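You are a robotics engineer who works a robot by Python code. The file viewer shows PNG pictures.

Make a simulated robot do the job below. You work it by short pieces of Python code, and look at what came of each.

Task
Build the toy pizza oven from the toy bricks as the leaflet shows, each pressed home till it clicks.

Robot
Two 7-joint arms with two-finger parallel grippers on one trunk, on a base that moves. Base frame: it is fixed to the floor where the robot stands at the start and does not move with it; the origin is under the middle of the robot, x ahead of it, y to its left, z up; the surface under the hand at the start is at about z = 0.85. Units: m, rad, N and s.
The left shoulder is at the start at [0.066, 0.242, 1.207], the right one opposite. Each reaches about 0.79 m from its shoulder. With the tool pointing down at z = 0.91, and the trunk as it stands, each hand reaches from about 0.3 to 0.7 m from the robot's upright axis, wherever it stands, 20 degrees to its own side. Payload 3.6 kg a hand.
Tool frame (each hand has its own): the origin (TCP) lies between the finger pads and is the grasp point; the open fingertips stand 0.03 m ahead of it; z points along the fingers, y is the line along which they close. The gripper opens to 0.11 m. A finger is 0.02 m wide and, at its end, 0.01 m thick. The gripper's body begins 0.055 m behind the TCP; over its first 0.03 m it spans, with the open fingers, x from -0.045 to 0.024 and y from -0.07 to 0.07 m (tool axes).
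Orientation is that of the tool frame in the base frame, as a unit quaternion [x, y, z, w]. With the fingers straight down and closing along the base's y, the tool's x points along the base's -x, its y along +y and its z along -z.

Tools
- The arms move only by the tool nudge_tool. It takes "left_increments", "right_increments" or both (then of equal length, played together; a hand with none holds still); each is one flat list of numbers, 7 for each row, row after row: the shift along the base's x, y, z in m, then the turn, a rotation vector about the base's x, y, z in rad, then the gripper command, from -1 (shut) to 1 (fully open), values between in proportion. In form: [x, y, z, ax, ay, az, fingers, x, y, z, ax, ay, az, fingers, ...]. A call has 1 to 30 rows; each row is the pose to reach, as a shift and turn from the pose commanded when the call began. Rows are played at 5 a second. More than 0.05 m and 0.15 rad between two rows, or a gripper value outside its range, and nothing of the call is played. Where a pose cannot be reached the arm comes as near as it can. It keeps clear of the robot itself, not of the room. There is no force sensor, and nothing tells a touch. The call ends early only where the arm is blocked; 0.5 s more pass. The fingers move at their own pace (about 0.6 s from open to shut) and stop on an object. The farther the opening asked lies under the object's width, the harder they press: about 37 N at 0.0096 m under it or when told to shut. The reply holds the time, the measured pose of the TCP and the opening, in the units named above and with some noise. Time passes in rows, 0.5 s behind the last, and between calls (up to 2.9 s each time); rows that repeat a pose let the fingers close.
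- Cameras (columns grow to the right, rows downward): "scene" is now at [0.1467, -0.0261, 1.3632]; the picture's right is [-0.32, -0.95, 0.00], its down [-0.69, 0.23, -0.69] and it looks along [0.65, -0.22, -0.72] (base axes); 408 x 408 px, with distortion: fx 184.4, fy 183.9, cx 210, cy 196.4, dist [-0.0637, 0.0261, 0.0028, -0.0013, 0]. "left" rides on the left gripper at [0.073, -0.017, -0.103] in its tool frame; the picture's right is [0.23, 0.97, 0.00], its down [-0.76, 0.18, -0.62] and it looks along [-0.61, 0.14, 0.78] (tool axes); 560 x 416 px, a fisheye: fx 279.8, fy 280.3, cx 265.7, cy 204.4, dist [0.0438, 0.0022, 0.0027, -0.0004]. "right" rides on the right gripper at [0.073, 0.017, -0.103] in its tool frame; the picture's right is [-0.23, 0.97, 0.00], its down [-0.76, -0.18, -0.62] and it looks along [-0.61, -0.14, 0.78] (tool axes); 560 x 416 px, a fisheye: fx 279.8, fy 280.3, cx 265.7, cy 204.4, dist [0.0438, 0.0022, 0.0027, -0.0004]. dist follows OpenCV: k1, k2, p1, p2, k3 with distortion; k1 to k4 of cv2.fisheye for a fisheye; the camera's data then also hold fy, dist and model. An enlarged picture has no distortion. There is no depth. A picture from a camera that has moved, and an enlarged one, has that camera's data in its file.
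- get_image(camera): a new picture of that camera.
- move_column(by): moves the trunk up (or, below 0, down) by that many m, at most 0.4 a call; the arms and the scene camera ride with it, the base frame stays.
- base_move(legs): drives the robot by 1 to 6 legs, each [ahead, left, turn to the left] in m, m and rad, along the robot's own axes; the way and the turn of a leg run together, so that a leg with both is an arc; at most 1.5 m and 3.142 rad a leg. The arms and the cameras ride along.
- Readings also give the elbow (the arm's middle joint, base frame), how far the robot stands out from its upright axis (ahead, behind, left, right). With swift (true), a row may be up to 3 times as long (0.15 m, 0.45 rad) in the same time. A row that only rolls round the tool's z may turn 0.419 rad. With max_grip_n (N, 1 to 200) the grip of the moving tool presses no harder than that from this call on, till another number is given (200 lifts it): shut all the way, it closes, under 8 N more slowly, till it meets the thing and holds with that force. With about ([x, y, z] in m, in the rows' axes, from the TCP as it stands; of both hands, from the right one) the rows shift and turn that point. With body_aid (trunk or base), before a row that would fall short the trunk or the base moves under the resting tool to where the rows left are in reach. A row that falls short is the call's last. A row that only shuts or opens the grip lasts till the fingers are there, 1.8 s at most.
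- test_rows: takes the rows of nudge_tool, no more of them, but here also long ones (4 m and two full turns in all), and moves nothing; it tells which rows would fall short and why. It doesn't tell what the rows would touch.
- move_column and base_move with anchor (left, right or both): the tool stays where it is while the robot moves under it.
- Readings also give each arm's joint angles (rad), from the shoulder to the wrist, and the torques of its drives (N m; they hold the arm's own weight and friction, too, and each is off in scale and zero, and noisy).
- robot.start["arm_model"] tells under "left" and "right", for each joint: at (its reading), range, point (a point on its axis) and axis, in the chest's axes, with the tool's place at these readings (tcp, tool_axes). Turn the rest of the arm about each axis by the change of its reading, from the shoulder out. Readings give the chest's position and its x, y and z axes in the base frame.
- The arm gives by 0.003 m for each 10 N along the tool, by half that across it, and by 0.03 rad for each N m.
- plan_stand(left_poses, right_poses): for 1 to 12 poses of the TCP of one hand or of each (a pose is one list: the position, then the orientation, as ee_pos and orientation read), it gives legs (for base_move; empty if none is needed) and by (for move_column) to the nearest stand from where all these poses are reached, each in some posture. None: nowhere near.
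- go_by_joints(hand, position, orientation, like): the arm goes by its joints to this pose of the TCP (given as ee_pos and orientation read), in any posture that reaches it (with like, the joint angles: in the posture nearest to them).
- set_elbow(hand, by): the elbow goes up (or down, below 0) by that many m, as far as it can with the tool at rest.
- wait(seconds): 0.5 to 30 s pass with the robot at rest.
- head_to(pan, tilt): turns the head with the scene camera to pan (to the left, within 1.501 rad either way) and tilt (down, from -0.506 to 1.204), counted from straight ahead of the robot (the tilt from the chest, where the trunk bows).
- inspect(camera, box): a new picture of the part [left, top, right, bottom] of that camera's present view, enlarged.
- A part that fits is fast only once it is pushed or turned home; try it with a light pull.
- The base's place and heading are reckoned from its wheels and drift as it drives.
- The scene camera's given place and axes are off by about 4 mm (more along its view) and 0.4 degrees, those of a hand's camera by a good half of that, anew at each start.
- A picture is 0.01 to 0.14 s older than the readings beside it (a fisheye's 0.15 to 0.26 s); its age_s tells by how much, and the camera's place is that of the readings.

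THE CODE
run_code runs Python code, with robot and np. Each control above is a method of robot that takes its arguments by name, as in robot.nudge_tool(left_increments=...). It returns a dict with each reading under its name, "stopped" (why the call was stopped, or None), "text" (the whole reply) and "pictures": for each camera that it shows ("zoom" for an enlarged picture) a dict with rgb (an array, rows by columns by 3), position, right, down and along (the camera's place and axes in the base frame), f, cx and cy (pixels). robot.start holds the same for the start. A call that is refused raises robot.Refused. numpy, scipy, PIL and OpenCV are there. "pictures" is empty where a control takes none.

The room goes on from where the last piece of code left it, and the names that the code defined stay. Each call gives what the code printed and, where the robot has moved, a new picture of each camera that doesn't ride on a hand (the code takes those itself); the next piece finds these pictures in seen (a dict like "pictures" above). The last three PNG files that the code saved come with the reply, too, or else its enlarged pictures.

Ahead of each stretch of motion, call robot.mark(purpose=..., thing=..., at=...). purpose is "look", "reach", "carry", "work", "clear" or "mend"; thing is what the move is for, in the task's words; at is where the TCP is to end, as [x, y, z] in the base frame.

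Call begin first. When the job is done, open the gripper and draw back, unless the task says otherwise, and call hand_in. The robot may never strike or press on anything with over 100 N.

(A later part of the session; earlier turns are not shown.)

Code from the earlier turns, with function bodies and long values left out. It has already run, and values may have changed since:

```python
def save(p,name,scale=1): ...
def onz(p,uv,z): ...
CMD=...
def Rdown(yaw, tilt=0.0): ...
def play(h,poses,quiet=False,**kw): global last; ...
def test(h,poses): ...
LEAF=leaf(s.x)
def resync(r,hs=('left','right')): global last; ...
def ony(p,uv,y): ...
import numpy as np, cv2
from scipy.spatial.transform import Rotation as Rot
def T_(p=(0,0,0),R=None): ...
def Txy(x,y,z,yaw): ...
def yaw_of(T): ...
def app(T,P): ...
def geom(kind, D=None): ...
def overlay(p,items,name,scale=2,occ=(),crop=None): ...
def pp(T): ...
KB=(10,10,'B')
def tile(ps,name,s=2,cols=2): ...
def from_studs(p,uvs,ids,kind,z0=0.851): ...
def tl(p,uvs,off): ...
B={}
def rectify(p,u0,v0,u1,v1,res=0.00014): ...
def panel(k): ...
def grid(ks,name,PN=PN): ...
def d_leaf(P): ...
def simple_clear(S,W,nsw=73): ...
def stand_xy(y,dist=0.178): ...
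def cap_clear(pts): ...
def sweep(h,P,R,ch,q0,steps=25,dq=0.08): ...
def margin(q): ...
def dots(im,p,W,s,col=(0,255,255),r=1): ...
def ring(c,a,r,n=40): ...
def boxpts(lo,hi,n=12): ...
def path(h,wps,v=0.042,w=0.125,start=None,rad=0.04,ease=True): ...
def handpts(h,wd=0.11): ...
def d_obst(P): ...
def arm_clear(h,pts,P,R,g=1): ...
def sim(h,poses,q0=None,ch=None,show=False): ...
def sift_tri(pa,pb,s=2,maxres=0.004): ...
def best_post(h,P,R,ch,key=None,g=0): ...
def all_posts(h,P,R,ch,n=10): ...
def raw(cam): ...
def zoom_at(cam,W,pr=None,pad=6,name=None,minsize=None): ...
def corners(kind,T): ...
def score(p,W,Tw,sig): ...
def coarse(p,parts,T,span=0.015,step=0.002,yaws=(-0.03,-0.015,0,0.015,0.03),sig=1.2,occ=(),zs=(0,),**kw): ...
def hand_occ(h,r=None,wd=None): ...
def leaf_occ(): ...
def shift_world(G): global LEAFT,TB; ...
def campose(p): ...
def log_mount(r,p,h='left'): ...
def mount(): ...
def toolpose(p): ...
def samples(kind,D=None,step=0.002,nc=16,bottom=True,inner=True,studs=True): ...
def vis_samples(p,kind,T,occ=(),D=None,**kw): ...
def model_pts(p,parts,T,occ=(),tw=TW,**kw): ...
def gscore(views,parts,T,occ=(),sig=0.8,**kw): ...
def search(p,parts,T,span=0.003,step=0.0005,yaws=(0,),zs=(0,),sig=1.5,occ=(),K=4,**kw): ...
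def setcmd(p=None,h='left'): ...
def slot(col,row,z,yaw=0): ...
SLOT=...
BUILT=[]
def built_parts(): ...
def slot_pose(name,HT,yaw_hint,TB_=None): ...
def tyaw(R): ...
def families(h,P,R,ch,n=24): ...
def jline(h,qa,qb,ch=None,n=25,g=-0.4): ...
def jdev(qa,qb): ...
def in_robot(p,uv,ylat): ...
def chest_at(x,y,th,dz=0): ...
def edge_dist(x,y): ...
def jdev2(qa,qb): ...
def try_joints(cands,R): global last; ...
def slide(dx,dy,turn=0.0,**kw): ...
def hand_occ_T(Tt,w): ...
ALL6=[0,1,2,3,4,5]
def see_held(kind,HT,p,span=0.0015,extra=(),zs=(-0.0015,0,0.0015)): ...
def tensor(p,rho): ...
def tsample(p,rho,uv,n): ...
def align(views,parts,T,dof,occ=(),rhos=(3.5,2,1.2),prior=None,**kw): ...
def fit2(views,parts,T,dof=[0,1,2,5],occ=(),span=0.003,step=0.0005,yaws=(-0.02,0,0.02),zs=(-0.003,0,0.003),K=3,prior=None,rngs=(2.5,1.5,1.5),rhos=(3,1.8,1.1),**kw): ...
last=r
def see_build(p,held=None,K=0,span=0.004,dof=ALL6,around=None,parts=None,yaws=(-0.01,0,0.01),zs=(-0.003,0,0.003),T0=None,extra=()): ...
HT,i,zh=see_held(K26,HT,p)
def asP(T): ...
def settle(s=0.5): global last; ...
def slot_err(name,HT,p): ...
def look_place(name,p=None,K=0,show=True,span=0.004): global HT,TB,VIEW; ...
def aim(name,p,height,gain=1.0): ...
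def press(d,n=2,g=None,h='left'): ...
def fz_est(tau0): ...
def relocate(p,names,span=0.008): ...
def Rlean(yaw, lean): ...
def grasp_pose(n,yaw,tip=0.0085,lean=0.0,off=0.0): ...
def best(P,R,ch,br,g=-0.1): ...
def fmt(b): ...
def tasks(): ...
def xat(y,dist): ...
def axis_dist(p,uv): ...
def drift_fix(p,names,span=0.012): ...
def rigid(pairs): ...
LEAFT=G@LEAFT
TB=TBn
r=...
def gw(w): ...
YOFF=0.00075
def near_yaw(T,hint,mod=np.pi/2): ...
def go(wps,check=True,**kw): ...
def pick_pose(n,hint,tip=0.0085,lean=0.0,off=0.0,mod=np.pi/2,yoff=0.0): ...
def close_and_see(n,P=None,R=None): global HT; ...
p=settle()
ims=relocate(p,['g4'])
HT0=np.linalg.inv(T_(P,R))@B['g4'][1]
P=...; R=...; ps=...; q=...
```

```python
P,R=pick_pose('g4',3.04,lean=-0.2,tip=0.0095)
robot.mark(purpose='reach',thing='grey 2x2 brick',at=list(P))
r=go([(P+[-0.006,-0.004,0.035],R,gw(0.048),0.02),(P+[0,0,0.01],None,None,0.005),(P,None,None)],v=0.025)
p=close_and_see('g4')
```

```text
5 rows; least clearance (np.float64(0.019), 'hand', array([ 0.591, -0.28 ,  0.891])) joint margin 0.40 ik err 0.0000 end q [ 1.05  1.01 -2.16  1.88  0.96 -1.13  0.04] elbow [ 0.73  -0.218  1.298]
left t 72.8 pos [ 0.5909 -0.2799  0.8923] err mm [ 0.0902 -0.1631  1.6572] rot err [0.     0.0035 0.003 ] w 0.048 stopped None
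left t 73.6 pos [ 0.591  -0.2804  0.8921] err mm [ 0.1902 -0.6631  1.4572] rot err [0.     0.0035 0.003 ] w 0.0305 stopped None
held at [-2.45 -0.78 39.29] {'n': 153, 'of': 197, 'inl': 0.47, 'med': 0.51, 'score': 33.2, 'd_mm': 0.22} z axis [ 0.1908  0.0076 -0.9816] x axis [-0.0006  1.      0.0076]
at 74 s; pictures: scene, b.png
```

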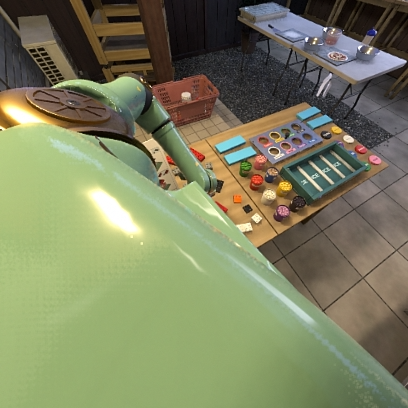

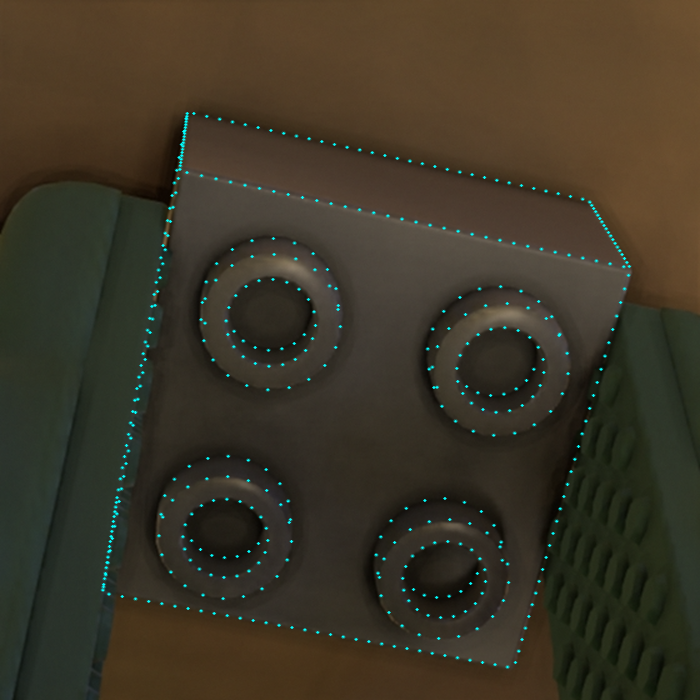

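```python
def see_held(kind,HT,p,span=0.0015,extra=(),zs=(-0.0015,0,0.0015),rp=0.4):
    Tt=toolpose(p); oc=hand_occ_T(Tt,last['left_gripper_width'])+list(extra); T=Tt@HT
    z=zoom_at('left',corners(kind,T),p,pad=8,minsize=130)
    T2,i=fit2(z,kind,T,dof=ALL6,occ=oc,span=span,step=0.0005,zs=zs,yaws=(0,),prior=[9,9,9,rp,rp,rp],K=2,step_=None) if False else fit2(z,kind,T,dof=ALL6,occ=oc,span=span,zs=zs,yaws=(0,),prior=[9,9,9,rp,rp,rp],K=2,nc=24)
    return np.linalg.inv(Tt)@T2,i,z
def level(T):
    return Txy(*T[:3,3],yaw_of(T))
def carry(name,thing,hint,vias=(),lift=0.05,above=0.035,height=0.010):
    c=CMD['left']; Tg,_=slot_pose(name,HT,hint,level(TB)); Pg,Rg=asP(Tg)
    robot.mark(purpose='carry',thing=thing,at=list(map(float,Pg)))
    wps=[(c['p']+[0,0,lift],None,None,0.03)]+[(np.array(v[0]),v[1] if len(v)>1 and v[1] is not None else None,None,0.05) for v in vias]+[(Pg+[0,0,height+above],Rg,None,0.025),(Pg+[0,0,height+0.006],None,None,0.003),(Pg+[0,0,height],None,None)]
    ps=path('left',wps); ps.insert(len(ps)-1,tuple([(ps[-1][0]*0.8+ps[-2][0]*0.2),ps[-1][1],ps[-1][2]]))
    sim('left',ps); t=test('left',ps[:30])
    if 'every row' not in t: print('NOT PLAYED:',t); return None
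    return play('left',ps)
r=carry('gBL','grey 2x2 brick',2.95,lift=0.045)
if r: p,Tg=look_place('gBL',K=2)
```

```text
7 rows; least clearance (np.float64(0.038), 'hand', array([ 0.591, -0.28 ,  0.915])) joint margin 0.23 ik err 0.0000 end q [ 0.84  0.97 -2.23  2.2   0.7  -1.48  0.48] elbow [ 0.722 -0.198  1.262]
left t 75.6 pos [ 0.5258 -0.1567  0.911 ] err mm [-0.581  -0.0579  2.3862] rot err [0.0019 0.0059 0.0023] w 0.0305 stopped None
held [-2.3687 -0.8827 39.1299] 0.6 35.0 | build [0.4779 -0.1918 0.8545] yaw -1.7578 tilt [0.0078 0.0032] 0.8 37.4
ERR mm [ 4.45 -2.9  10.51] mrad [-4.9 -5.8 -1.5] tool [ 0.5254 -0.1573  0.9104] cmd [ 0.5264 -0.1566  0.9086]
at 76 s; pictures: scene, a.png
```

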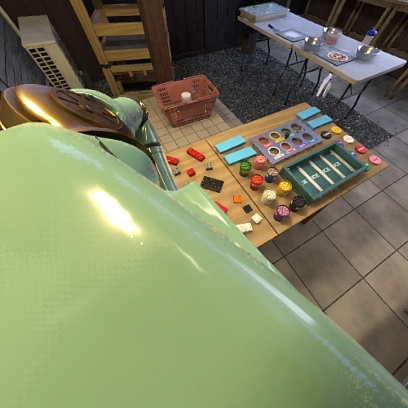

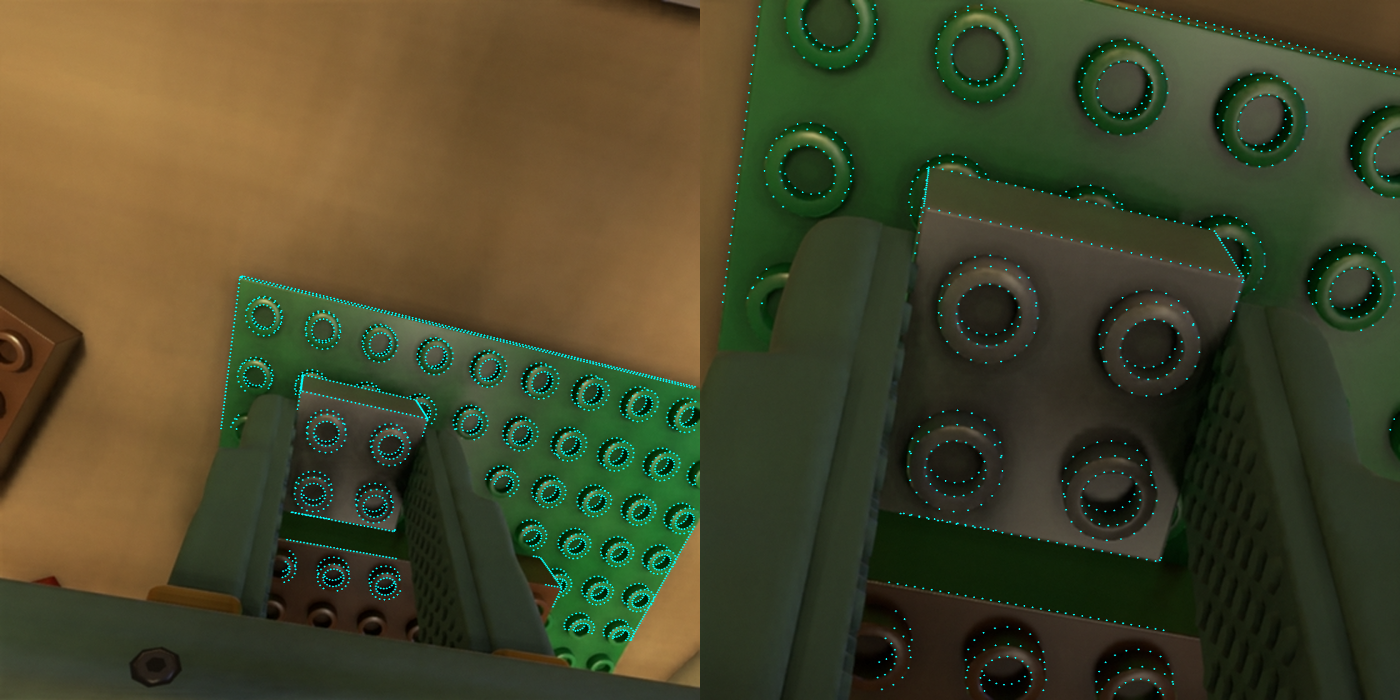

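```python
OBS=[(campose(p),TB.copy())]
def touch(name,p,height=0.0015,gain=1.0,mid=0.0065):
    Pm,R=aim(name,p,mid,gain); P,_=aim(name,p,height,gain); g=CMD['left']['g']; c=CMD['left']['p']
    first=np.r_[Pm[:2],max(Pm[2],(c[2]+Pm[2])/2)]
    return play('left',[(first,R,g),(Pm,R,g),((Pm+P)/2,R,g),(P,R,g)])
robot.mark(purpose='work',thing='grey 2x2 brick',at=list(map(float,Tg[:3,3])))
touch('gBL',p); p,Tg=look_place('gBL')
```

```text
left t 77.2 pos [ 0.5298 -0.1529  0.9025] err mm [0.0037 0.0171 2.9046] rot err [ 0.0019 -0.0007  0.0016] w 0.0305 stopped None
held [-2.4679 -0.8619 39.1683] 0.65 36.3 | build [0.4783 -0.1918 0.8539] yaw -1.7582 tilt [0.0094 0.0048] 0.78 36.0
ERR mm [-0.03 -0.17  2.43] mrad [ 2.9 -0.4 -0.6] tool [ 0.529  -0.1535  0.9017] cmd [ 0.5298 -0.1529  0.8996]
at 78 s; pictures: scene, a.png
```

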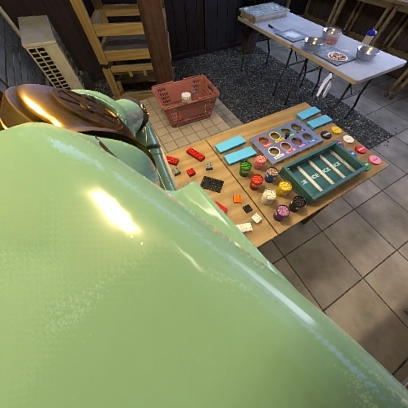

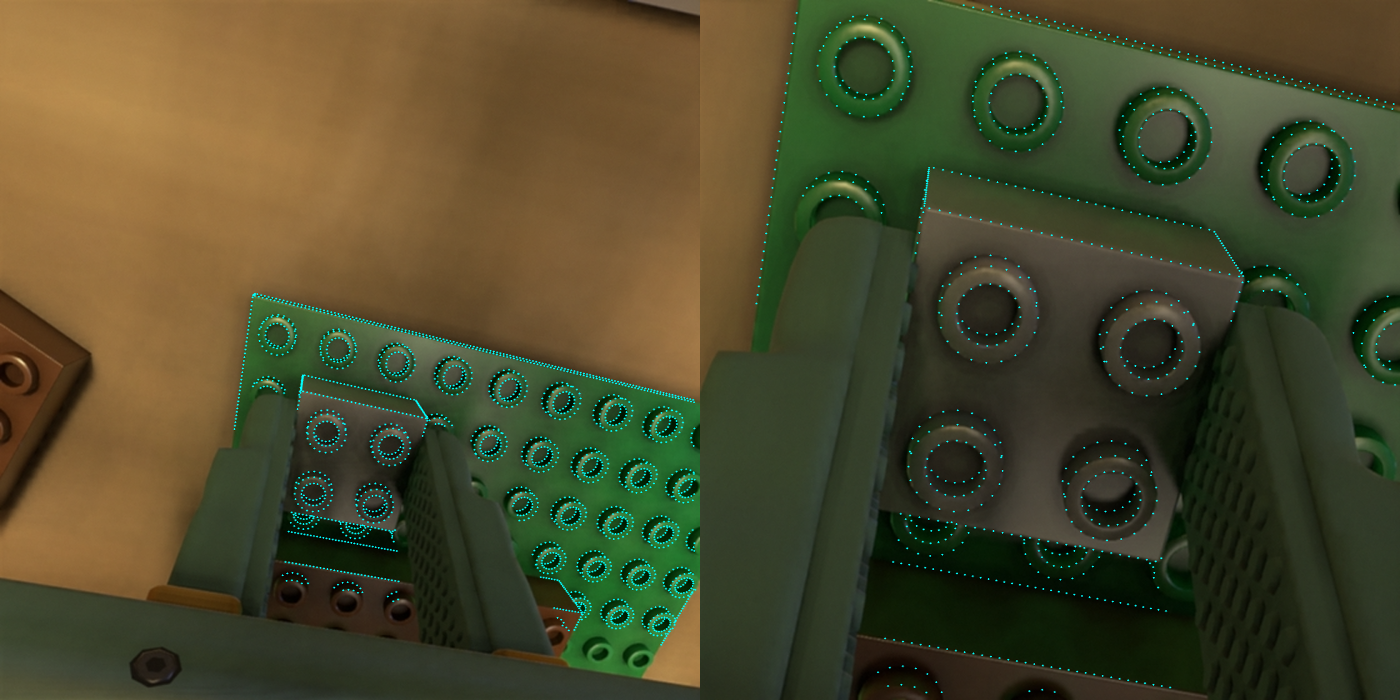

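```python
r=press(0.008,3); p,Tg=look_place('gBL')
```

```text
left t 78.5 pos [ 0.5294 -0.1522  0.8995] err mm [-0.3963  0.7171  7.9046] rot err [0.0001 0.0015 0.0014] w 0.0305 stopped None
held [-2.4593 -0.8611 39.2768] 0.63 34.1 | build [0.4779 -0.1915 0.8536] yaw -1.7600 tilt [0.0095 0.0049] 0.79 35.8
ERR mm [-0.03 -0.15 -0.72] mrad [ 6.2 -0.7 -0.7] tool [ 0.5286 -0.1532  0.8984] cmd [ 0.5298 -0.1529  0.8916]
at 79 s; pictures: scene, a.png
```

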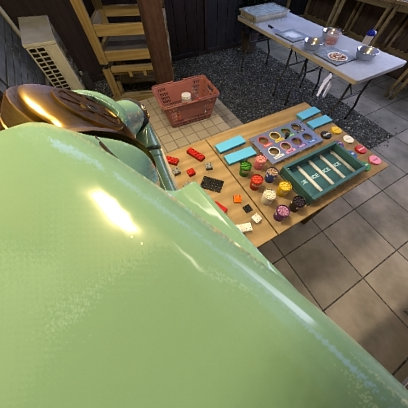

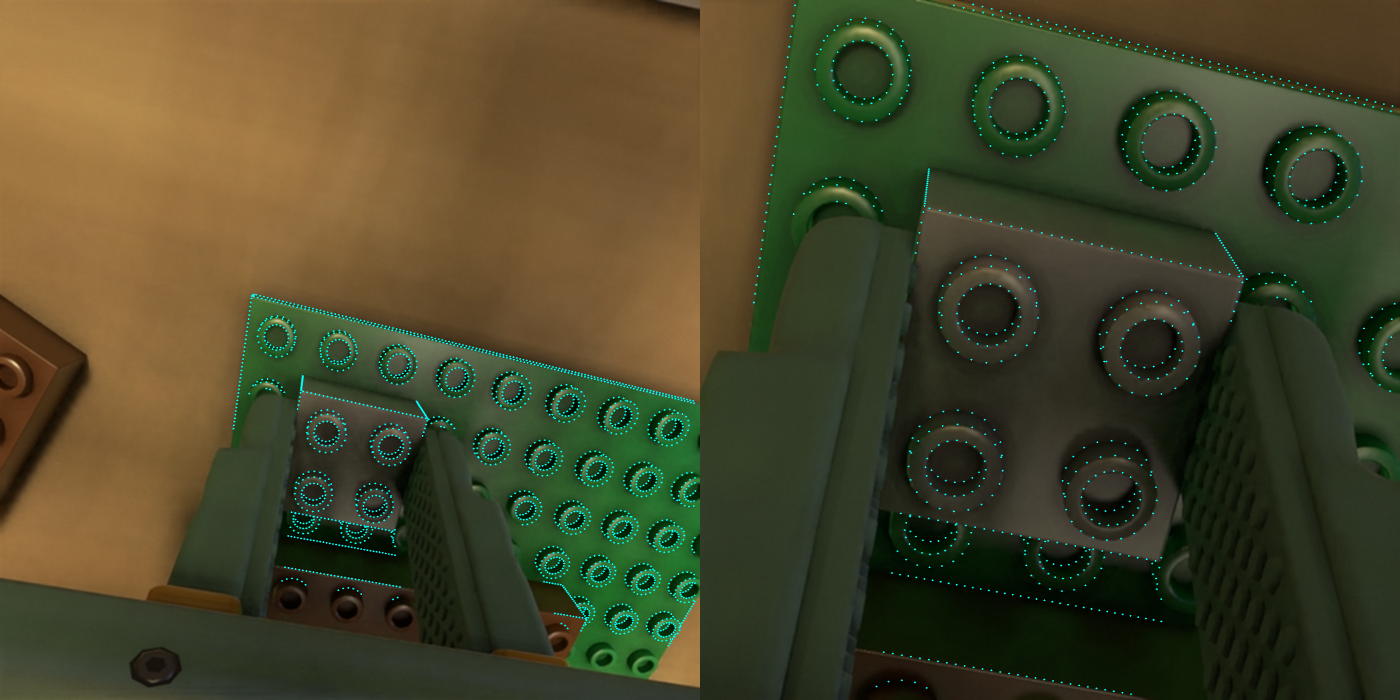

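```python
def release_rows(p,w_open,lift=0.022):
    """unload, open, and lift straight off"""
    c=CMD['left']; P=c['p'].copy(); P[2]=toolpose(p)[2,3]+0.0003; g=gw(w_open)
    return [(P,c['R'],-1),(P,c['R'],g),(P,c['R'],g),(P+[0,0,lift*0.35],c['R'],g),(P+[0,0,lift],c['R'],g)]
def done(slotname,brick):
    BUILT.append(slotname); del B[brick]
def release_and_reach(p,thing,w_open,wps,nxt,lift=0.022):
    rel=release_rows(p,w_open,lift); ps=path('left',wps,start=dict(p=rel[-1][0],R=rel[-1][1],g=rel[-1][2]))
    sim('left',rel+ps); t=test('left',(rel+ps)[:30])
    if 'every row' not in t: print('NOT PLAYED:',t); return None
    robot.mark(purpose='clear',thing=thing,at=list(map(float,rel[-1][0]))); play('left',rel,quiet=True)
    robot.mark(purpose='reach',thing=nxt,at=list(map(float,ps[-1][0]))); return play('left',ps)
done('gBL','g4')
P,R=pick_pose('g3',1.51,lean=0.2,tip=0.0095)
wps=[([0.53,-0.18,0.945],None,None),([0.60,-0.34,0.965],Rdown(2.1),None,0.06),(P+[0,-0.025,0.055],R,None)]
rel=release_rows(p,0.048); ps=path('left',wps+[(P+[0,-0.003,0.02],None,None),(P,None,None)],start=dict(p=rel[-1][0],R=rel[-1][1],g=rel[-1][2])); q=sim('left',rel+ps,show=True)
```

```text
[ 0.53  -0.153  0.899] [ 0.76  0.98 -2.15  2.16  0.69 -1.47  0.45] 0.0 elbow [ 0.72 -0.19  1.25] 0.084 elb
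[ 0.53  -0.153  0.899] [ 0.76  0.98 -2.15  2.16  0.69 -1.47  0.45] 0.0 elbow [ 0.72 -0.19  1.25] 0.084 elb
[ 0.53  -0.153  0.899] [ 0.76  0.98 -2.15  2.16  0.69 -1.47  0.45] 0.0 elbow [ 0.72 -0.19  1.25] 0.084 elb
[ 0.53  -0.153  0.906] [ 0.77  0.99 -2.15  2.19  0.7  -1.49  0.45] 0.0001 elbow [ 0.73 -0.19  1.26] 0.086 elb
[ 0.53  -0.153  0.921] [ 0.78  1.02 -2.15  2.25  0.72 -1.53  0.45] 0.0 elbow [ 0.73 -0.18  1.26] 0.089 elb
[ 0.53  -0.172  0.937] [ 0.85  1.05 -2.14  2.28  0.79 -1.54  0.4 ] 0.0 elbow [ 0.74 -0.19  1.28] 0.096 elb
[ 0.54  -0.202  0.947] [ 0.95  1.1  -2.14  2.28  0.85 -1.45  0.17] 0.0 elbow [ 0.75 -0.19  1.3 ] 0.093 hand
[ 0.549 -0.224  0.951] [ 1.03  1.14 -2.15  2.25  0.88 -1.35 -0.06] 0.0 elbow [ 0.75 -0.19  1.31] 0.081 hand
[ 0.559 -0.247  0.953] [ 1.1   1.17 -2.15  2.2   0.93 -1.25 -0.3 ] 0.0 elbow [ 0.76 -0.19  1.33] 0.069 hand
[ 0.569 -0.269  0.956] [ 1.17  1.18 -2.16  2.15  1.   -1.17 -0.55] 0.0 elbow [ 0.76 -0.19  1.34] 0.057 hand
[ 0.579 -0.291  0.959] [ 1.23  1.19 -2.17  2.09  1.1  -1.09 -0.8 ] 0.0 elbow [ 0.76 -0.19  1.34] 0.053 hand
[ 0.59  -0.31   0.961] [ 1.28  1.19 -2.18  2.02  1.2  -1.03 -1.05] 0.0 elbow [ 0.76 -0.19  1.35] 0.056 hand
[ 0.603 -0.323  0.961] [ 1.32  1.19 -2.19  1.95  1.31 -0.99 -1.31] 0.0 elbow [ 0.76 -0.2   1.36] 0.056 hand
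[ 0.618 -0.333  0.96 ] [ 1.35  1.19 -2.2   1.88  1.42 -0.97 -1.56] 0.0 elbow [ 0.76 -0.2   1.36] 0.049 hand
[ 0.636 -0.337  0.958] [ 1.36  1.19 -2.21  1.8   1.53 -0.96 -1.81] 0.0 elbow [ 0.76 -0.2   1.36] 0.034 hand
[ 0.654 -0.338  0.955] [ 1.36  1.19 -2.21  1.73  1.63 -0.97 -2.03] 0.0 elbow [ 0.76 -0.2   1.36] 0.027 hand
[ 0.674 -0.336  0.951] [ 1.35  1.19 -2.21  1.66  1.71 -0.99 -2.24] 0.0 elbow [ 0.76 -0.2   1.36] 0.037 hand
[ 0.693 -0.331  0.941] [ 1.32  1.18 -2.21  1.58  1.78 -1.   -2.45] 0.0 elbow [ 0.76 -0.2   1.35] 0.04 hand
[ 0.699 -0.314  0.908] [ 1.22  1.14 -2.22  1.51  1.76 -0.89 -2.53] 0.0 elbow [ 0.75 -0.2   1.34] 0.024 hand
[ 0.699 -0.31   0.892] [ 1.18  1.1  -2.22  1.46  1.76 -0.85 -2.55] 0.0 elbow [ 0.75 -0.21  1.33] 0.022 hand
20 rows; least clearance (np.float64(0.022), 'hand', array([ 0.699, -0.31 ,  0.892])) joint margin 0.23 ik err 0.0001 end q [ 1.18  1.1  -2.22  1.46  1.76 -0.85 -2.55] elbow [ 0.747 -0.209  1.327]
at 79 s; pictures: none, as the robot has not moved
```

```python
wps=[([0.53,-0.18,0.945],None,None),([0.60,-0.355,0.965],Rdown(2.1),None,0.06),(P+[0,-0.025,0.055],R,None)]
r=release_and_reach(p,'grey 2x2 brick',0.048,wps,'grey 2x2 brick'); print(r['left_joint angles'])
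p=settle(); setcmd(p); ims=relocate(p,['g3']); tile(ims+[p['rgb'][:,72:488]],'a.png',600); save(p,'b.png',2)
P,R=pick_pose('g3',1.51,lean=0.2,tip=0.0095); sim('left',path('left',[(P+[0,-0.004,0.025],R,None),(P,None,None)]));
```

```text
19 rows; least clearance (np.float64(0.034), 'hand', array([ 0.653, -0.345,  0.955])) joint margin 0.23 ik err 0.0001 end q [ 1.32  1.18 -2.19  1.57  1.81 -1.04 -2.5 ] elbow [ 0.759 -0.199  1.355]
left t 83.8 pos [ 0.6996 -0.3363  0.9474] err mm [ 0.9154 -0.8232  0.4418] rot err [-0.0001  0.0047  0.0004] w 0.0483 stopped None
[1.272, 1.208, -2.105, 1.576, 1.803, -1.086, -2.491]
g3 [0.6981 -0.3057 0.8515] yaw -1.6300 tilt [-0.0000 -0.0000] moved mm [-1.6 -1.1 -1.5] 0.67 45.8
3 rows; least clearance (np.float64(0.023), 'hand', array([ 0.697, -0.312,  0.89 ])) joint margin 0.43 ik err 0.0000 end q [ 1.12  1.12 -2.13  1.47  1.73 -0.89 -2.52] elbow [ 0.751 -0.204  1.32 ]
at 84 s; pictures: scene, a.png, b.png
```

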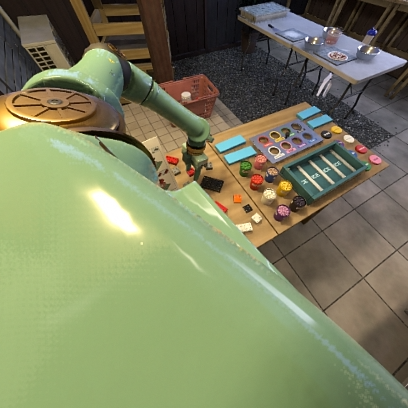

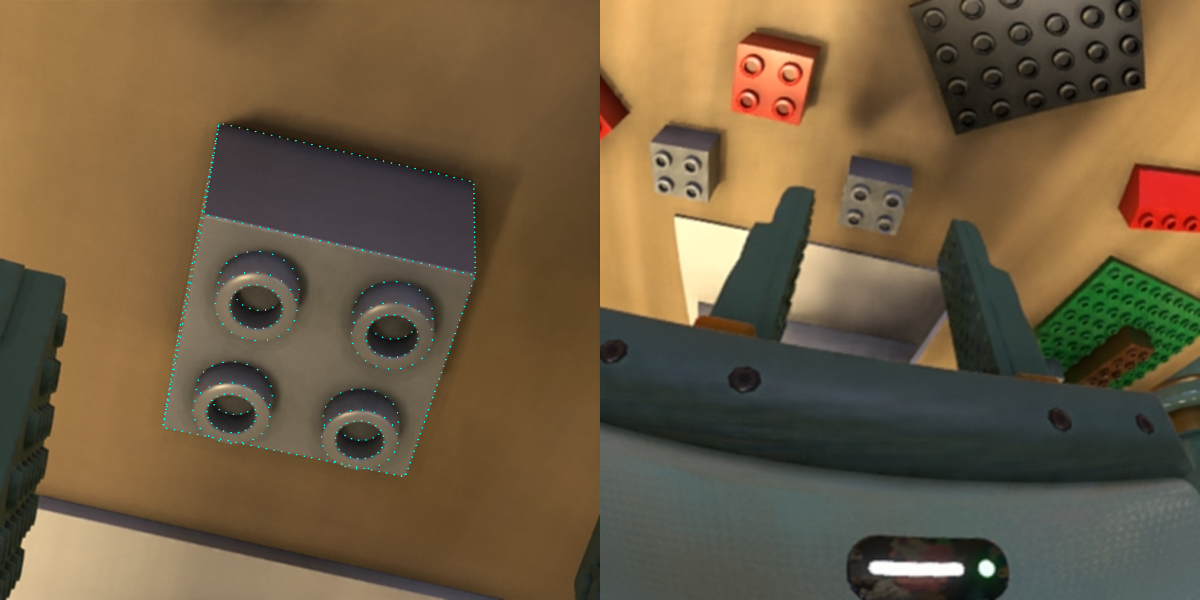

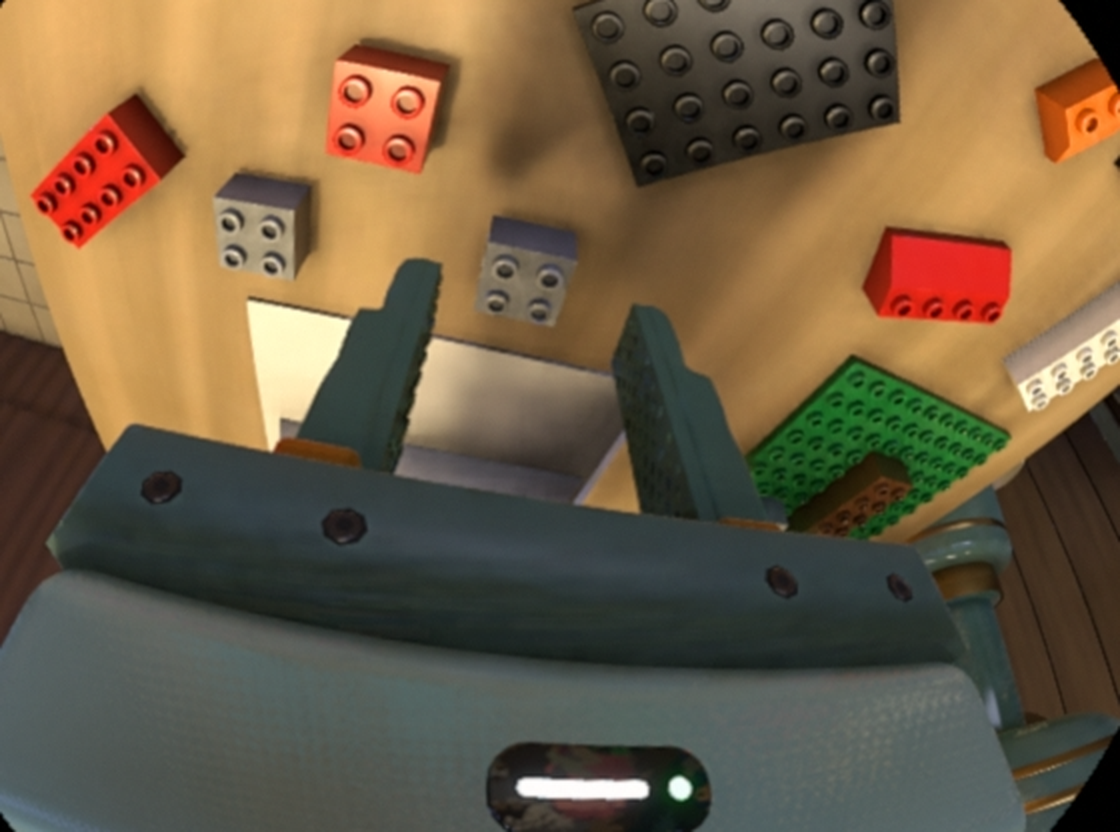

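```python
relocate(p,['g1','red24','red22'])
r=go([(P+[0,-0.005,0.025],R,None,0.01),(P+[0,-0.001,0.007],None,None,0.004),(P,None,None)],v=0.025)
p=close_and_see('g3')
def carry(name,thing,hint,vias=(),lift=(0,0,0.05),above=0.035,height=0.010,dry=False):
    c=CMD['left']; Tg,_=slot_pose(name,HT,hint,level(TB)); Pg,Rg=asP(Tg)
    wps=[(c['p']+np.array(lift),None,None,0.025)]+[(np.array(v[0]),v[1] if len(v)>1 and v[1] is not None else None,None,0.05) for v in vias]+[(Pg+[0,0,height+above],Rg,None,0.025),(Pg+[0,0,height],None,None)]
    ps=path('left',wps); ps.insert(len(ps)-1,tuple([(ps[-1][0]*0.75+ps[-2][0]*0.25),ps[-1][1],ps[-1][2]]))
    sim('left',ps,show=dry); t=test('left',ps[:30])
    if 'every row' not in t or dry: print('NOT PLAYED:',t); return None
    robot.mark(purpose='carry',thing=thing,at=list(map(float,Pg)))
    return play('left',ps)
carry('gFL','grey 2x2 brick',2.95,vias=[([0.60,-0.35,0.945],Rdown(1.9,0.2))],lift=(0,-0.025,0.05),dry=True)
```

```text
g1 [0.7993 -0.3116 0.8516] yaw -0.1087 tilt [0.0000 0.0000] moved mm [ 3.5 -0.1 -0.4] 0.69 45.1
red24 [0.8693 -0.3312 0.8520] yaw 0.5670 tilt [0.0000 0.0000] moved mm [ 3.8 -0.4 -0. ] 0.77 48.7
red22 [0.7511 -0.3622 0.8514] yaw -1.6978 tilt [-0.0000 -0.0000] moved mm [ 0.6 -1.3 -0.6] 0.65 44.6
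4 rows; least clearance (np.float64(0.023), 'hand', array([ 0.697, -0.312,  0.89 ])) joint margin 0.43 ik err 0.0000 end q [ 1.12  1.12 -2.13  1.47  1.73 -0.89 -2.52] elbow [ 0.751 -0.204  1.32 ]
left t 85.4 pos [ 0.699  -0.3106  0.8908] err mm [1.9513 1.028  0.3782] rot err [ 0.0014  0.0031 -0.0002] w 0.0483 stopped None
left t 86.1 pos [ 0.6987 -0.3108  0.8906] err mm [1.6513 0.828  0.1782] rot err [ 0.0014  0.0031 -0.0002] w 0.0305 stopped None
held at [ 1.48 -0.83 38.35] {'n': 225, 'of': 247, 'inl': 0.67, 'med': 0.44, 'score': 40.6, 'd_mm': 0.07} z axis [-0.2042  0.0045 -0.9789] x axis [ 0.9789  0.0002 -0.2042]
[ 0.697 -0.322  0.912] [ 1.17  1.16 -2.1   1.52  1.75 -0.97 -2.5 ] 0.0 elbow [ 0.76 -0.2   1.33] 0.033 hand
[ 0.682 -0.338  0.94 ] [ 1.25  1.17 -2.1   1.58  1.78 -1.07 -2.39] 0.0 elbow [ 0.76 -0.2   1.34] 0.047 hand
[ 0.653 -0.343  0.942] [ 1.26  1.14 -2.1   1.63  1.77 -1.07 -2.2 ] 0.0 elbow [ 0.75 -0.21  1.34] 0.043 hand
[ 0.625 -0.344  0.944] [ 1.27  1.11 -2.1   1.67  1.76 -1.06 -2.01] 0.0 elbow [ 0.75 -0.22  1.34] 0.046 hand
[ 0.601 -0.336  0.944] [ 1.27  1.1  -2.11  1.74  1.71 -1.03 -1.82] 0.0 elbow [ 0.75 -0.22  1.34] 0.057 hand
[ 0.58  -0.321  0.945] [ 1.26  1.1  -2.13  1.82  1.64 -1.   -1.62] 0.0 elbow [ 0.75 -0.22  1.34] 0.068 hand
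[ 0.562 -0.298  0.944] [ 1.24  1.12 -2.14  1.91  1.53 -0.96 -1.4 ] 0.0 elbow [ 0.75 -0.21  1.34] 0.067 hand
[ 0.545 -0.274  0.944] [ 1.21  1.13 -2.15  2.    1.41 -0.94 -1.17] 0.0 elbow [ 0.75 -0.21  1.33] 0.074 hand
[ 0.528 -0.251  0.944] [ 1.16  1.14 -2.15  2.08  1.27 -0.92 -0.93] 0.0 elbow [ 0.75 -0.2   1.33] 0.087 hand
[ 0.511 -0.227  0.944] [ 1.09  1.14 -2.14  2.15  1.12 -0.93 -0.68] 0.0 elbow [ 0.75 -0.2   1.32] 0.082 hand
[ 0.494 -0.203  0.944] [ 1.01  1.13 -2.12  2.22  0.97 -0.96 -0.42] 0.0 elbow [ 0.75 -0.19  1.31] 0.094 hand
[ 0.477 -0.179  0.943] [ 0.91  1.12 -2.09  2.27  0.83 -1.01 -0.17] 0.0 elbow [ 0.75 -0.18  1.29] 0.095 elb
[ 0.459 -0.156  0.943] [ 0.8   1.09 -2.07  2.32  0.7  -1.08  0.08] 0.0 elbow [ 0.75 -0.18  1.28] 0.093 elb
[ 0.446 -0.137  0.924] [ 0.69  1.02 -2.04  2.27  0.58 -1.11  0.26] 0.0 elbow [ 0.73 -0.17  1.25] 0.084 elb
[ 0.446 -0.137  0.912] [ 0.67  1.   -2.04  2.23  0.56 -1.08  0.25] 0.0 elbow [ 0.73 -0.17  1.25] 0.081 elb
[ 0.446 -0.137  0.908] [ 0.67  1.   -2.04  2.21  0.55 -1.07  0.25] 0.0 elbow [ 0.73 -0.17  1.25] 0.08 elb
16 rows; least clearance (np.float64(0.033), 'hand', array([ 0.697, -0.322,  0.912])) joint margin 0.20 ik err 0.0000 end q [ 0.67  1.   -2.04  2.21  0.55 -1.07  0.25] elbow [ 0.729 -0.174  1.245]
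NOT PLAYED: every row is in reach
at 86 s; pictures: scene, b.png
```

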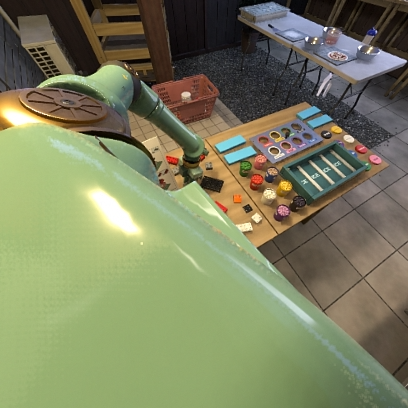

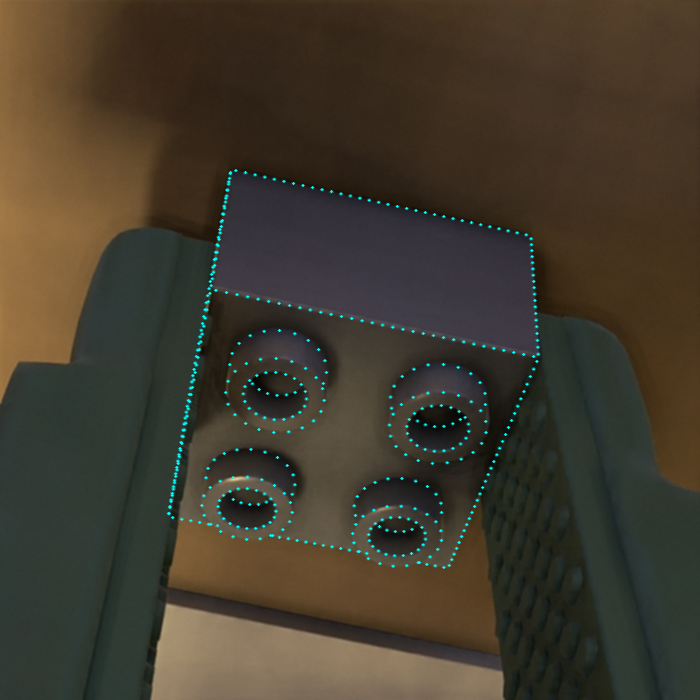

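```python
r=carry('gFL','grey 2x2 brick',2.95,vias=[([0.60,-0.35,0.945],Rdown(1.9,0.2))],lift=(0,-0.025,0.05))
p,Tg=look_place('gFL',K=2); OBS.append((campose(p),TB.copy()))
```

```text
16 rows; least clearance (np.float64(0.033), 'hand', array([ 0.697, -0.322,  0.912])) joint margin 0.20 ik err 0.0000 end q [ 0.67  1.   -2.04  2.21  0.55 -1.07  0.25] elbow [ 0.729 -0.174  1.245]
left t 89.7 pos [ 0.4473 -0.1357  0.909 ] err mm [1.4051 1.4654 1.1251] rot err [ 0.0012  0.0031 -0.002 ] w 0.0305 stopped None
held [ 1.8012 -0.8449 38.1296] 0.53 34.4 | build [0.4792 -0.1916 0.8520] yaw -1.7599 tilt [0.0021 -0.0044] 0.79 36.4
ERR mm [-1.48 -1.26 12.99] mrad [-0.3  3.4 -0.4] tool [ 0.4458 -0.1357  0.9091] cmd [ 0.4459 -0.1372  0.9079]
at 90 s; pictures: scene, a.png
```

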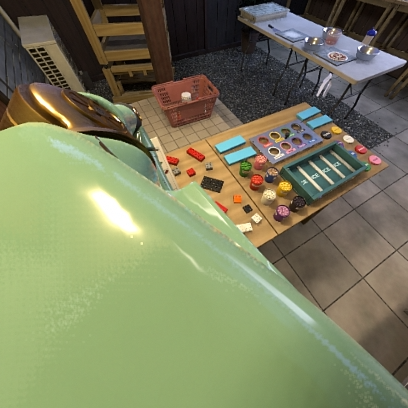

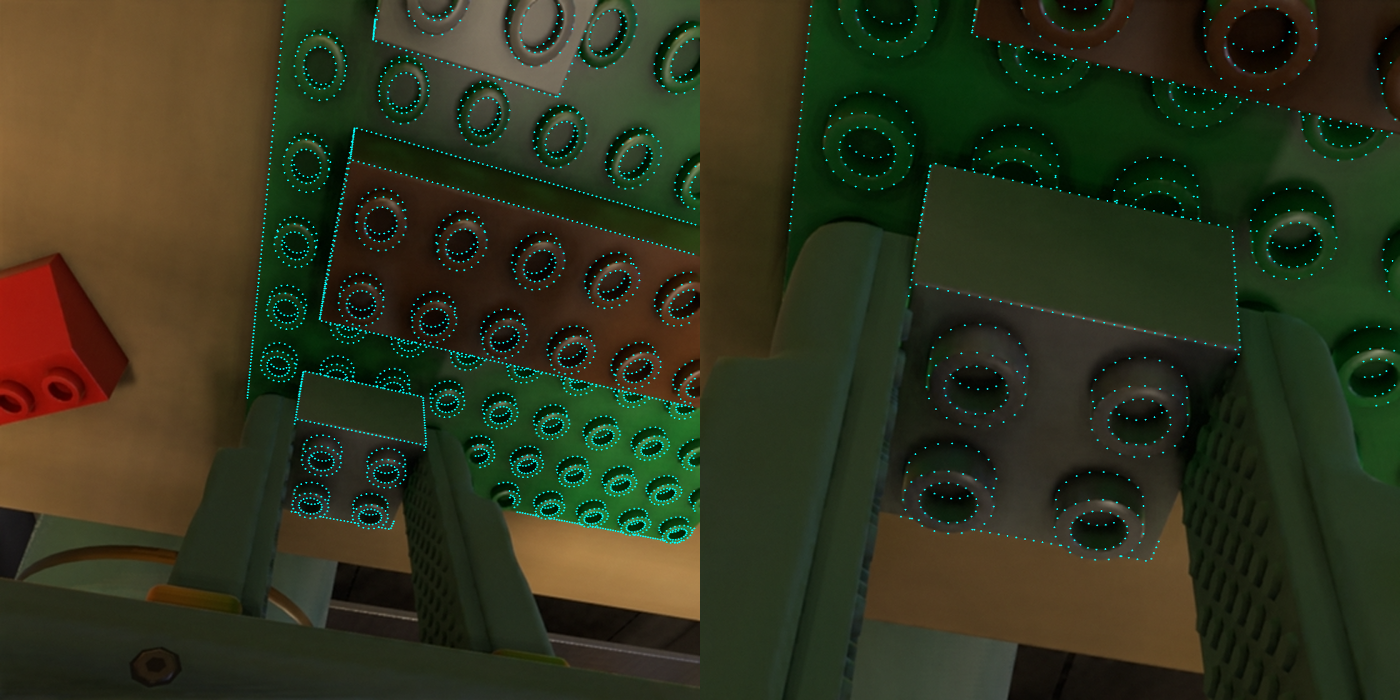

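```python
def seat(name,thing,p,push=0.008,height=0.0015):
    Tg=slot_err(name,HT,p)[2]; robot.mark(purpose='work',thing=thing,at=list(map(float,Tg[:3,3])))
    touch(name,p,height); p,Tg=look_place(name); e,a,_=slot_err(name,HT,p)
    if np.abs(e[:2]).max()>0.5 or e[2]>3.9 or abs(a[2])>15:
        print('NOT CENTRED: no press'); return p,False
    press(push,3); p,Tg=look_place(name); e2,a2,_=slot_err(name,HT,p); print('drop %.2f mm'%(e[2]-e2[2]))
    return p,bool(e2[2]<0.7)
p,ok=seat('gFL','grey 2x2 brick',p); print(ok)
```

```text
left t 91.3 pos [ 0.4482 -0.1364  0.8994] err mm [1.2773 2.2927 3.0059] rot err [ 0.0046  0.0028 -0.0023] w 0.0305 stopped None
held [ 1.7798 -0.8568 38.1513] 0.54 35.0 | build [0.4796 -0.1933 0.8520] yaw -1.7601 tilt [0.0001 -0.0050] 0.74 37.6
ERR mm [0.02 0.12 3.46] mrad [-3.1  4.3  1.8] tool [ 0.4473 -0.1391  0.8994] cmd [ 0.4469 -0.1387  0.8964]
left t 92.6 pos [ 0.4481 -0.1377  0.8984] err mm [ 1.1773  0.9927 10.0059] rot err [ 0.0046  0.0028 -0.0023] w 0.0305 stopped None
held [ 1.7446 -0.8316 38.1808] 0.53 33.9 | build [0.4808 -0.1905 0.8525] yaw -1.7605 tilt [0.0017 -0.0032] 0.75 38.0
ERR mm [0.05 0.01 0.3 ] mrad [-8.   3.3  4. ] tool [ 0.4487 -0.1362  0.8969] cmd [ 0.4469 -0.1387  0.8884]
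drop 3.15 mm
True
at 93 s; pictures: scene, a.png
```

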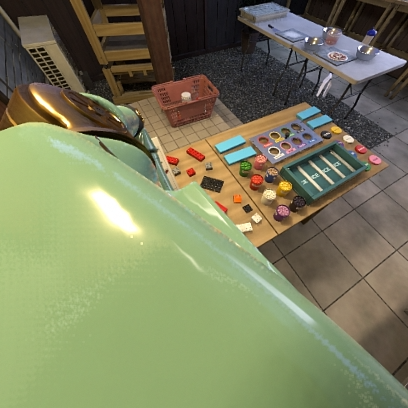

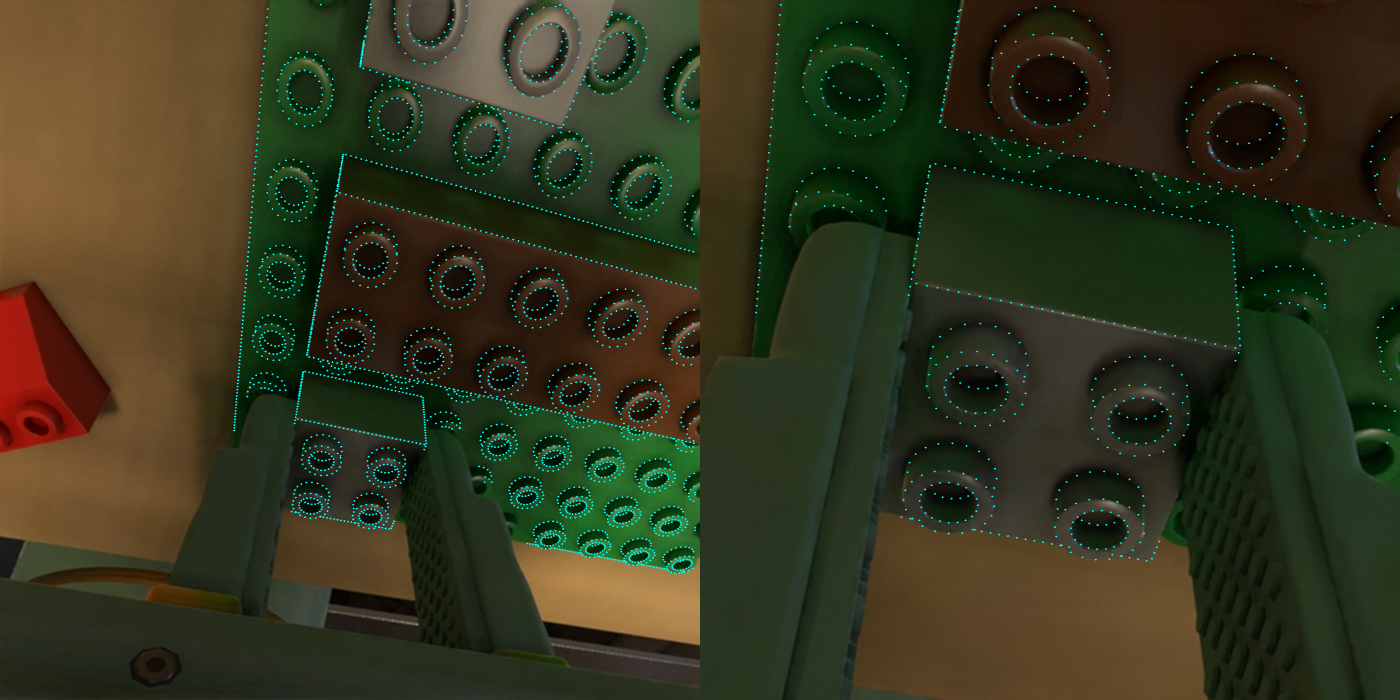

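```python
def finger_gap(P,R,w,skip=()):
    Tt=T_(P,R); F=app(Tt,np.vstack([boxpts([-0.01,s*w/2,0.0],[0.01,s*(w/2+0.011),0.03],7) for s in (1,-1)])); out=[]
    for n,(k,T) in list(B.items())+[('base',(KB,TB))]+[(n,(SLOT[n][0],TB@SLOT[n][1])) for n in BUILT]:
        if n in skip: continue
        q=app(np.linalg.inv(T),F); h=geom(k)[2][0,2]+0.004
        d=np.linalg.norm(np.maximum(np.c_[np.abs(q[:,0])-k[0]*0.008,np.abs(q[:,1])-k[1]*0.008,q[:,2]-h],0),axis=1).min(); out.append((round(float(d)*1000,1),n))
    return sorted(out)[:3]
done('gFL','g3')
P,R=pick_pose('g2',2.62); print(finger_gap(P,R,0.048,['g2']))
wps=[([0.455,-0.16,0.945],None,None),([0.60,-0.37,0.96],R,None,0.06),(P+[0,0,0.05],R,None)]
r=release_and_reach(p,'grey 2x2 brick',0.048,wps,'grey 2x2 brick'); print(r['left_joint angles'])
p=settle(); setcmd(p); ims=relocate(p,['g2']); tile(ims+[p['rgb'][:,72:488]],'a.png',600)
P,R=pick_pose('g2',2.62); print(finger_gap(P,R,0.048,['g2'])); sim('left',path('left',[(P,R,None)]));
```

```text
[(28.4, 'red26'), (35.5, 'blkR'), (36.1, 'red22')]
17 rows; least clearance (np.float64(0.076), 'hand', array([ 0.54 , -0.283,  0.954])) joint margin 0.22 ik err 0.0001 end q [ 1.18  1.03 -1.94  1.17  1.92 -0.96 -1.68] elbow [ 0.732 -0.232  1.324]
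left t 97.6 pos [ 0.7281 -0.4461  0.9415] err mm [2.5099 1.7965 1.    ] rot err [0.0049 0.0028 0.0027] w 0.0483 stopped None
[1.171, 1.045, -1.913, 1.183, 1.906, -0.983, -1.667]
g2 [0.7301 -0.4460 0.8521] yaw -2.0960 tilt [-0.0000 -0.0000] moved mm [4.1 1.2 0.1] 0.65 43.3
[(25.4, 'red26'), (34.4, 'red22'), (38.5, 'blkR')]
3 rows; least clearance (np.float64(0.071), 'elb', array([ 0.73 , -0.447,  0.891])) joint margin 0.66 ik err 0.0000 end q [ 1.03  0.91 -1.88  0.96  1.97 -0.89 -1.82] elbow [ 0.71  -0.243  1.286]
at 98 s; pictures: scene, a.png
```

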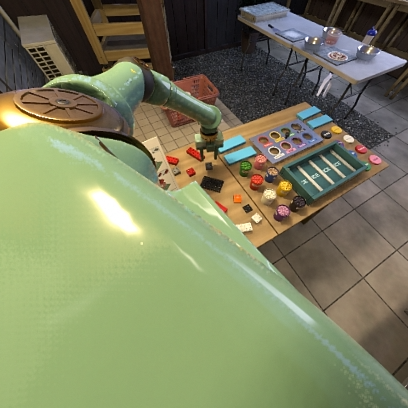

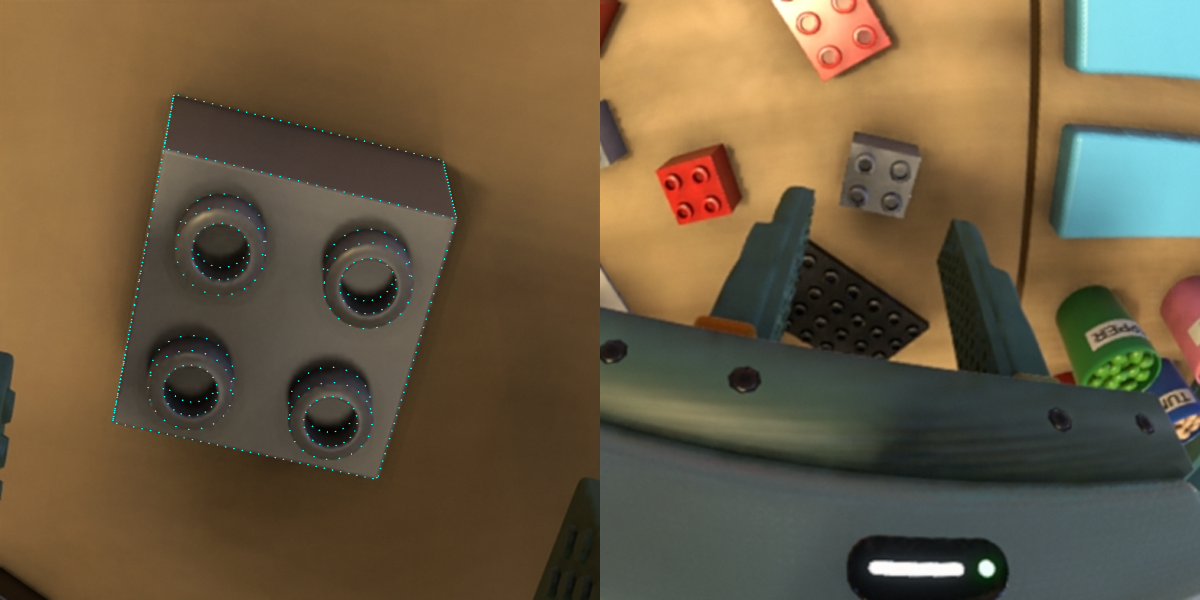

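```python
def descend(P,R,w=None):
    g=None if w is None else gw(w)
    ps=path('left',[(P+[0,0,0.022],R,g,0.008),(P,None,None)],v=0.025); ps.insert(len(ps)-1,tuple([(ps[-1][0]*0.75+ps[-2][0]*0.25),ps[-1][1],ps[-1][2]]))
    sim('left',ps); t=test('left',ps)
    if 'every row' not in t: print('NOT PLAYED:',t); return None
    return play('left',ps)
r=descend(P,R); p=close_and_see('g2')
r=carry('gFR','grey 2x2 brick',2.95,lift=(-0.01,0.005,0.05))
if r:
    p,Tg=look_place('gFR',K=2); OBS.append((campose(p),TB.copy()))
    e,a,_=slot_err('gFR',HT,p)
    if np.abs(e[:2]).max()<5: p,ok=seat('gFR','grey 2x2 brick',p); print(ok)
```

```text
5 rows; least clearance (np.float64(0.071), 'elb', array([ 0.73 , -0.447,  0.891])) joint margin 0.65 ik err 0.0000 end q [ 1.03  0.91 -1.88  0.96  1.97 -0.89 -1.82] elbow [ 0.71  -0.243  1.286]
left t 99.4 pos [ 0.7282 -0.4483  0.8918] err mm [-1.5198 -1.6101  1.2362] rot err [-0.0028  0.0049 -0.005 ] w 0.0483 stopped None
left t 100.2 pos [ 0.7281 -0.4486  0.892 ] err mm [-1.6198 -1.9101  1.4362] rot err [-0.0028  0.0049 -0.005 ] w 0.0304 stopped None
held at [ 0.23 -0.79 39.11] {'n': 217, 'of': 261, 'inl': 0.52, 'med': 0.54, 'score': 28.3, 'd_mm': 0.13} z axis [-0.0056  0.0029 -1.    ] x axis [-0.0043  1.      0.0029]
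13 rows; least clearance (np.float64(0.057), 'hand', array([ 0.61 , -0.349,  0.942])) joint margin 0.27 ik err 0.0000 end q [ 0.85  0.79 -2.07  2.14  0.86 -1.37  0.4 ] elbow [ 0.684 -0.234  1.236]
left t 103.3 pos [ 0.4307 -0.1975  0.9095] err mm [0.1673 0.2852 1.4715] rot err [-0.0009  0.0083 -0.005 ] w 0.0304 stopped None
held [ 0.1614 -0.8163 39.2732] 0.6 33.8 | build [0.4790 -0.1911 0.8525] yaw -1.7613 tilt [0.0034 -0.0043] 0.79 34.3
ERR mm [-0.93 -0.41 11.46] mrad [-15.7  -1.7  -6.6] tool [ 0.4286 -0.1974  0.9094] cmd [ 0.4305 -0.1978  0.908 ]
left t 104.8 pos [ 0.4296 -0.199   0.9034] err mm [-0.5959 -0.3158  5.332 ] rot err [-0.0052  0.0065 -0.0054] w 0.0304 stopped None
held [ 0.0649 -0.8593 39.3739] 0.59 35.3 | build [0.4784 -0.1914 0.8524] yaw -1.7621 tilt [0.0057 -0.0035] 0.78 34.3
ERR mm [0.43 1.05 4.18] mrad [-0.2 -2.4  1.5] tool [ 0.4288 -0.1993  0.9022] cmd [ 0.4302 -0.1987  0.8981]
NOT CENTRED: no press
False
at 105 s; pictures: scene, b.png, a.png
```

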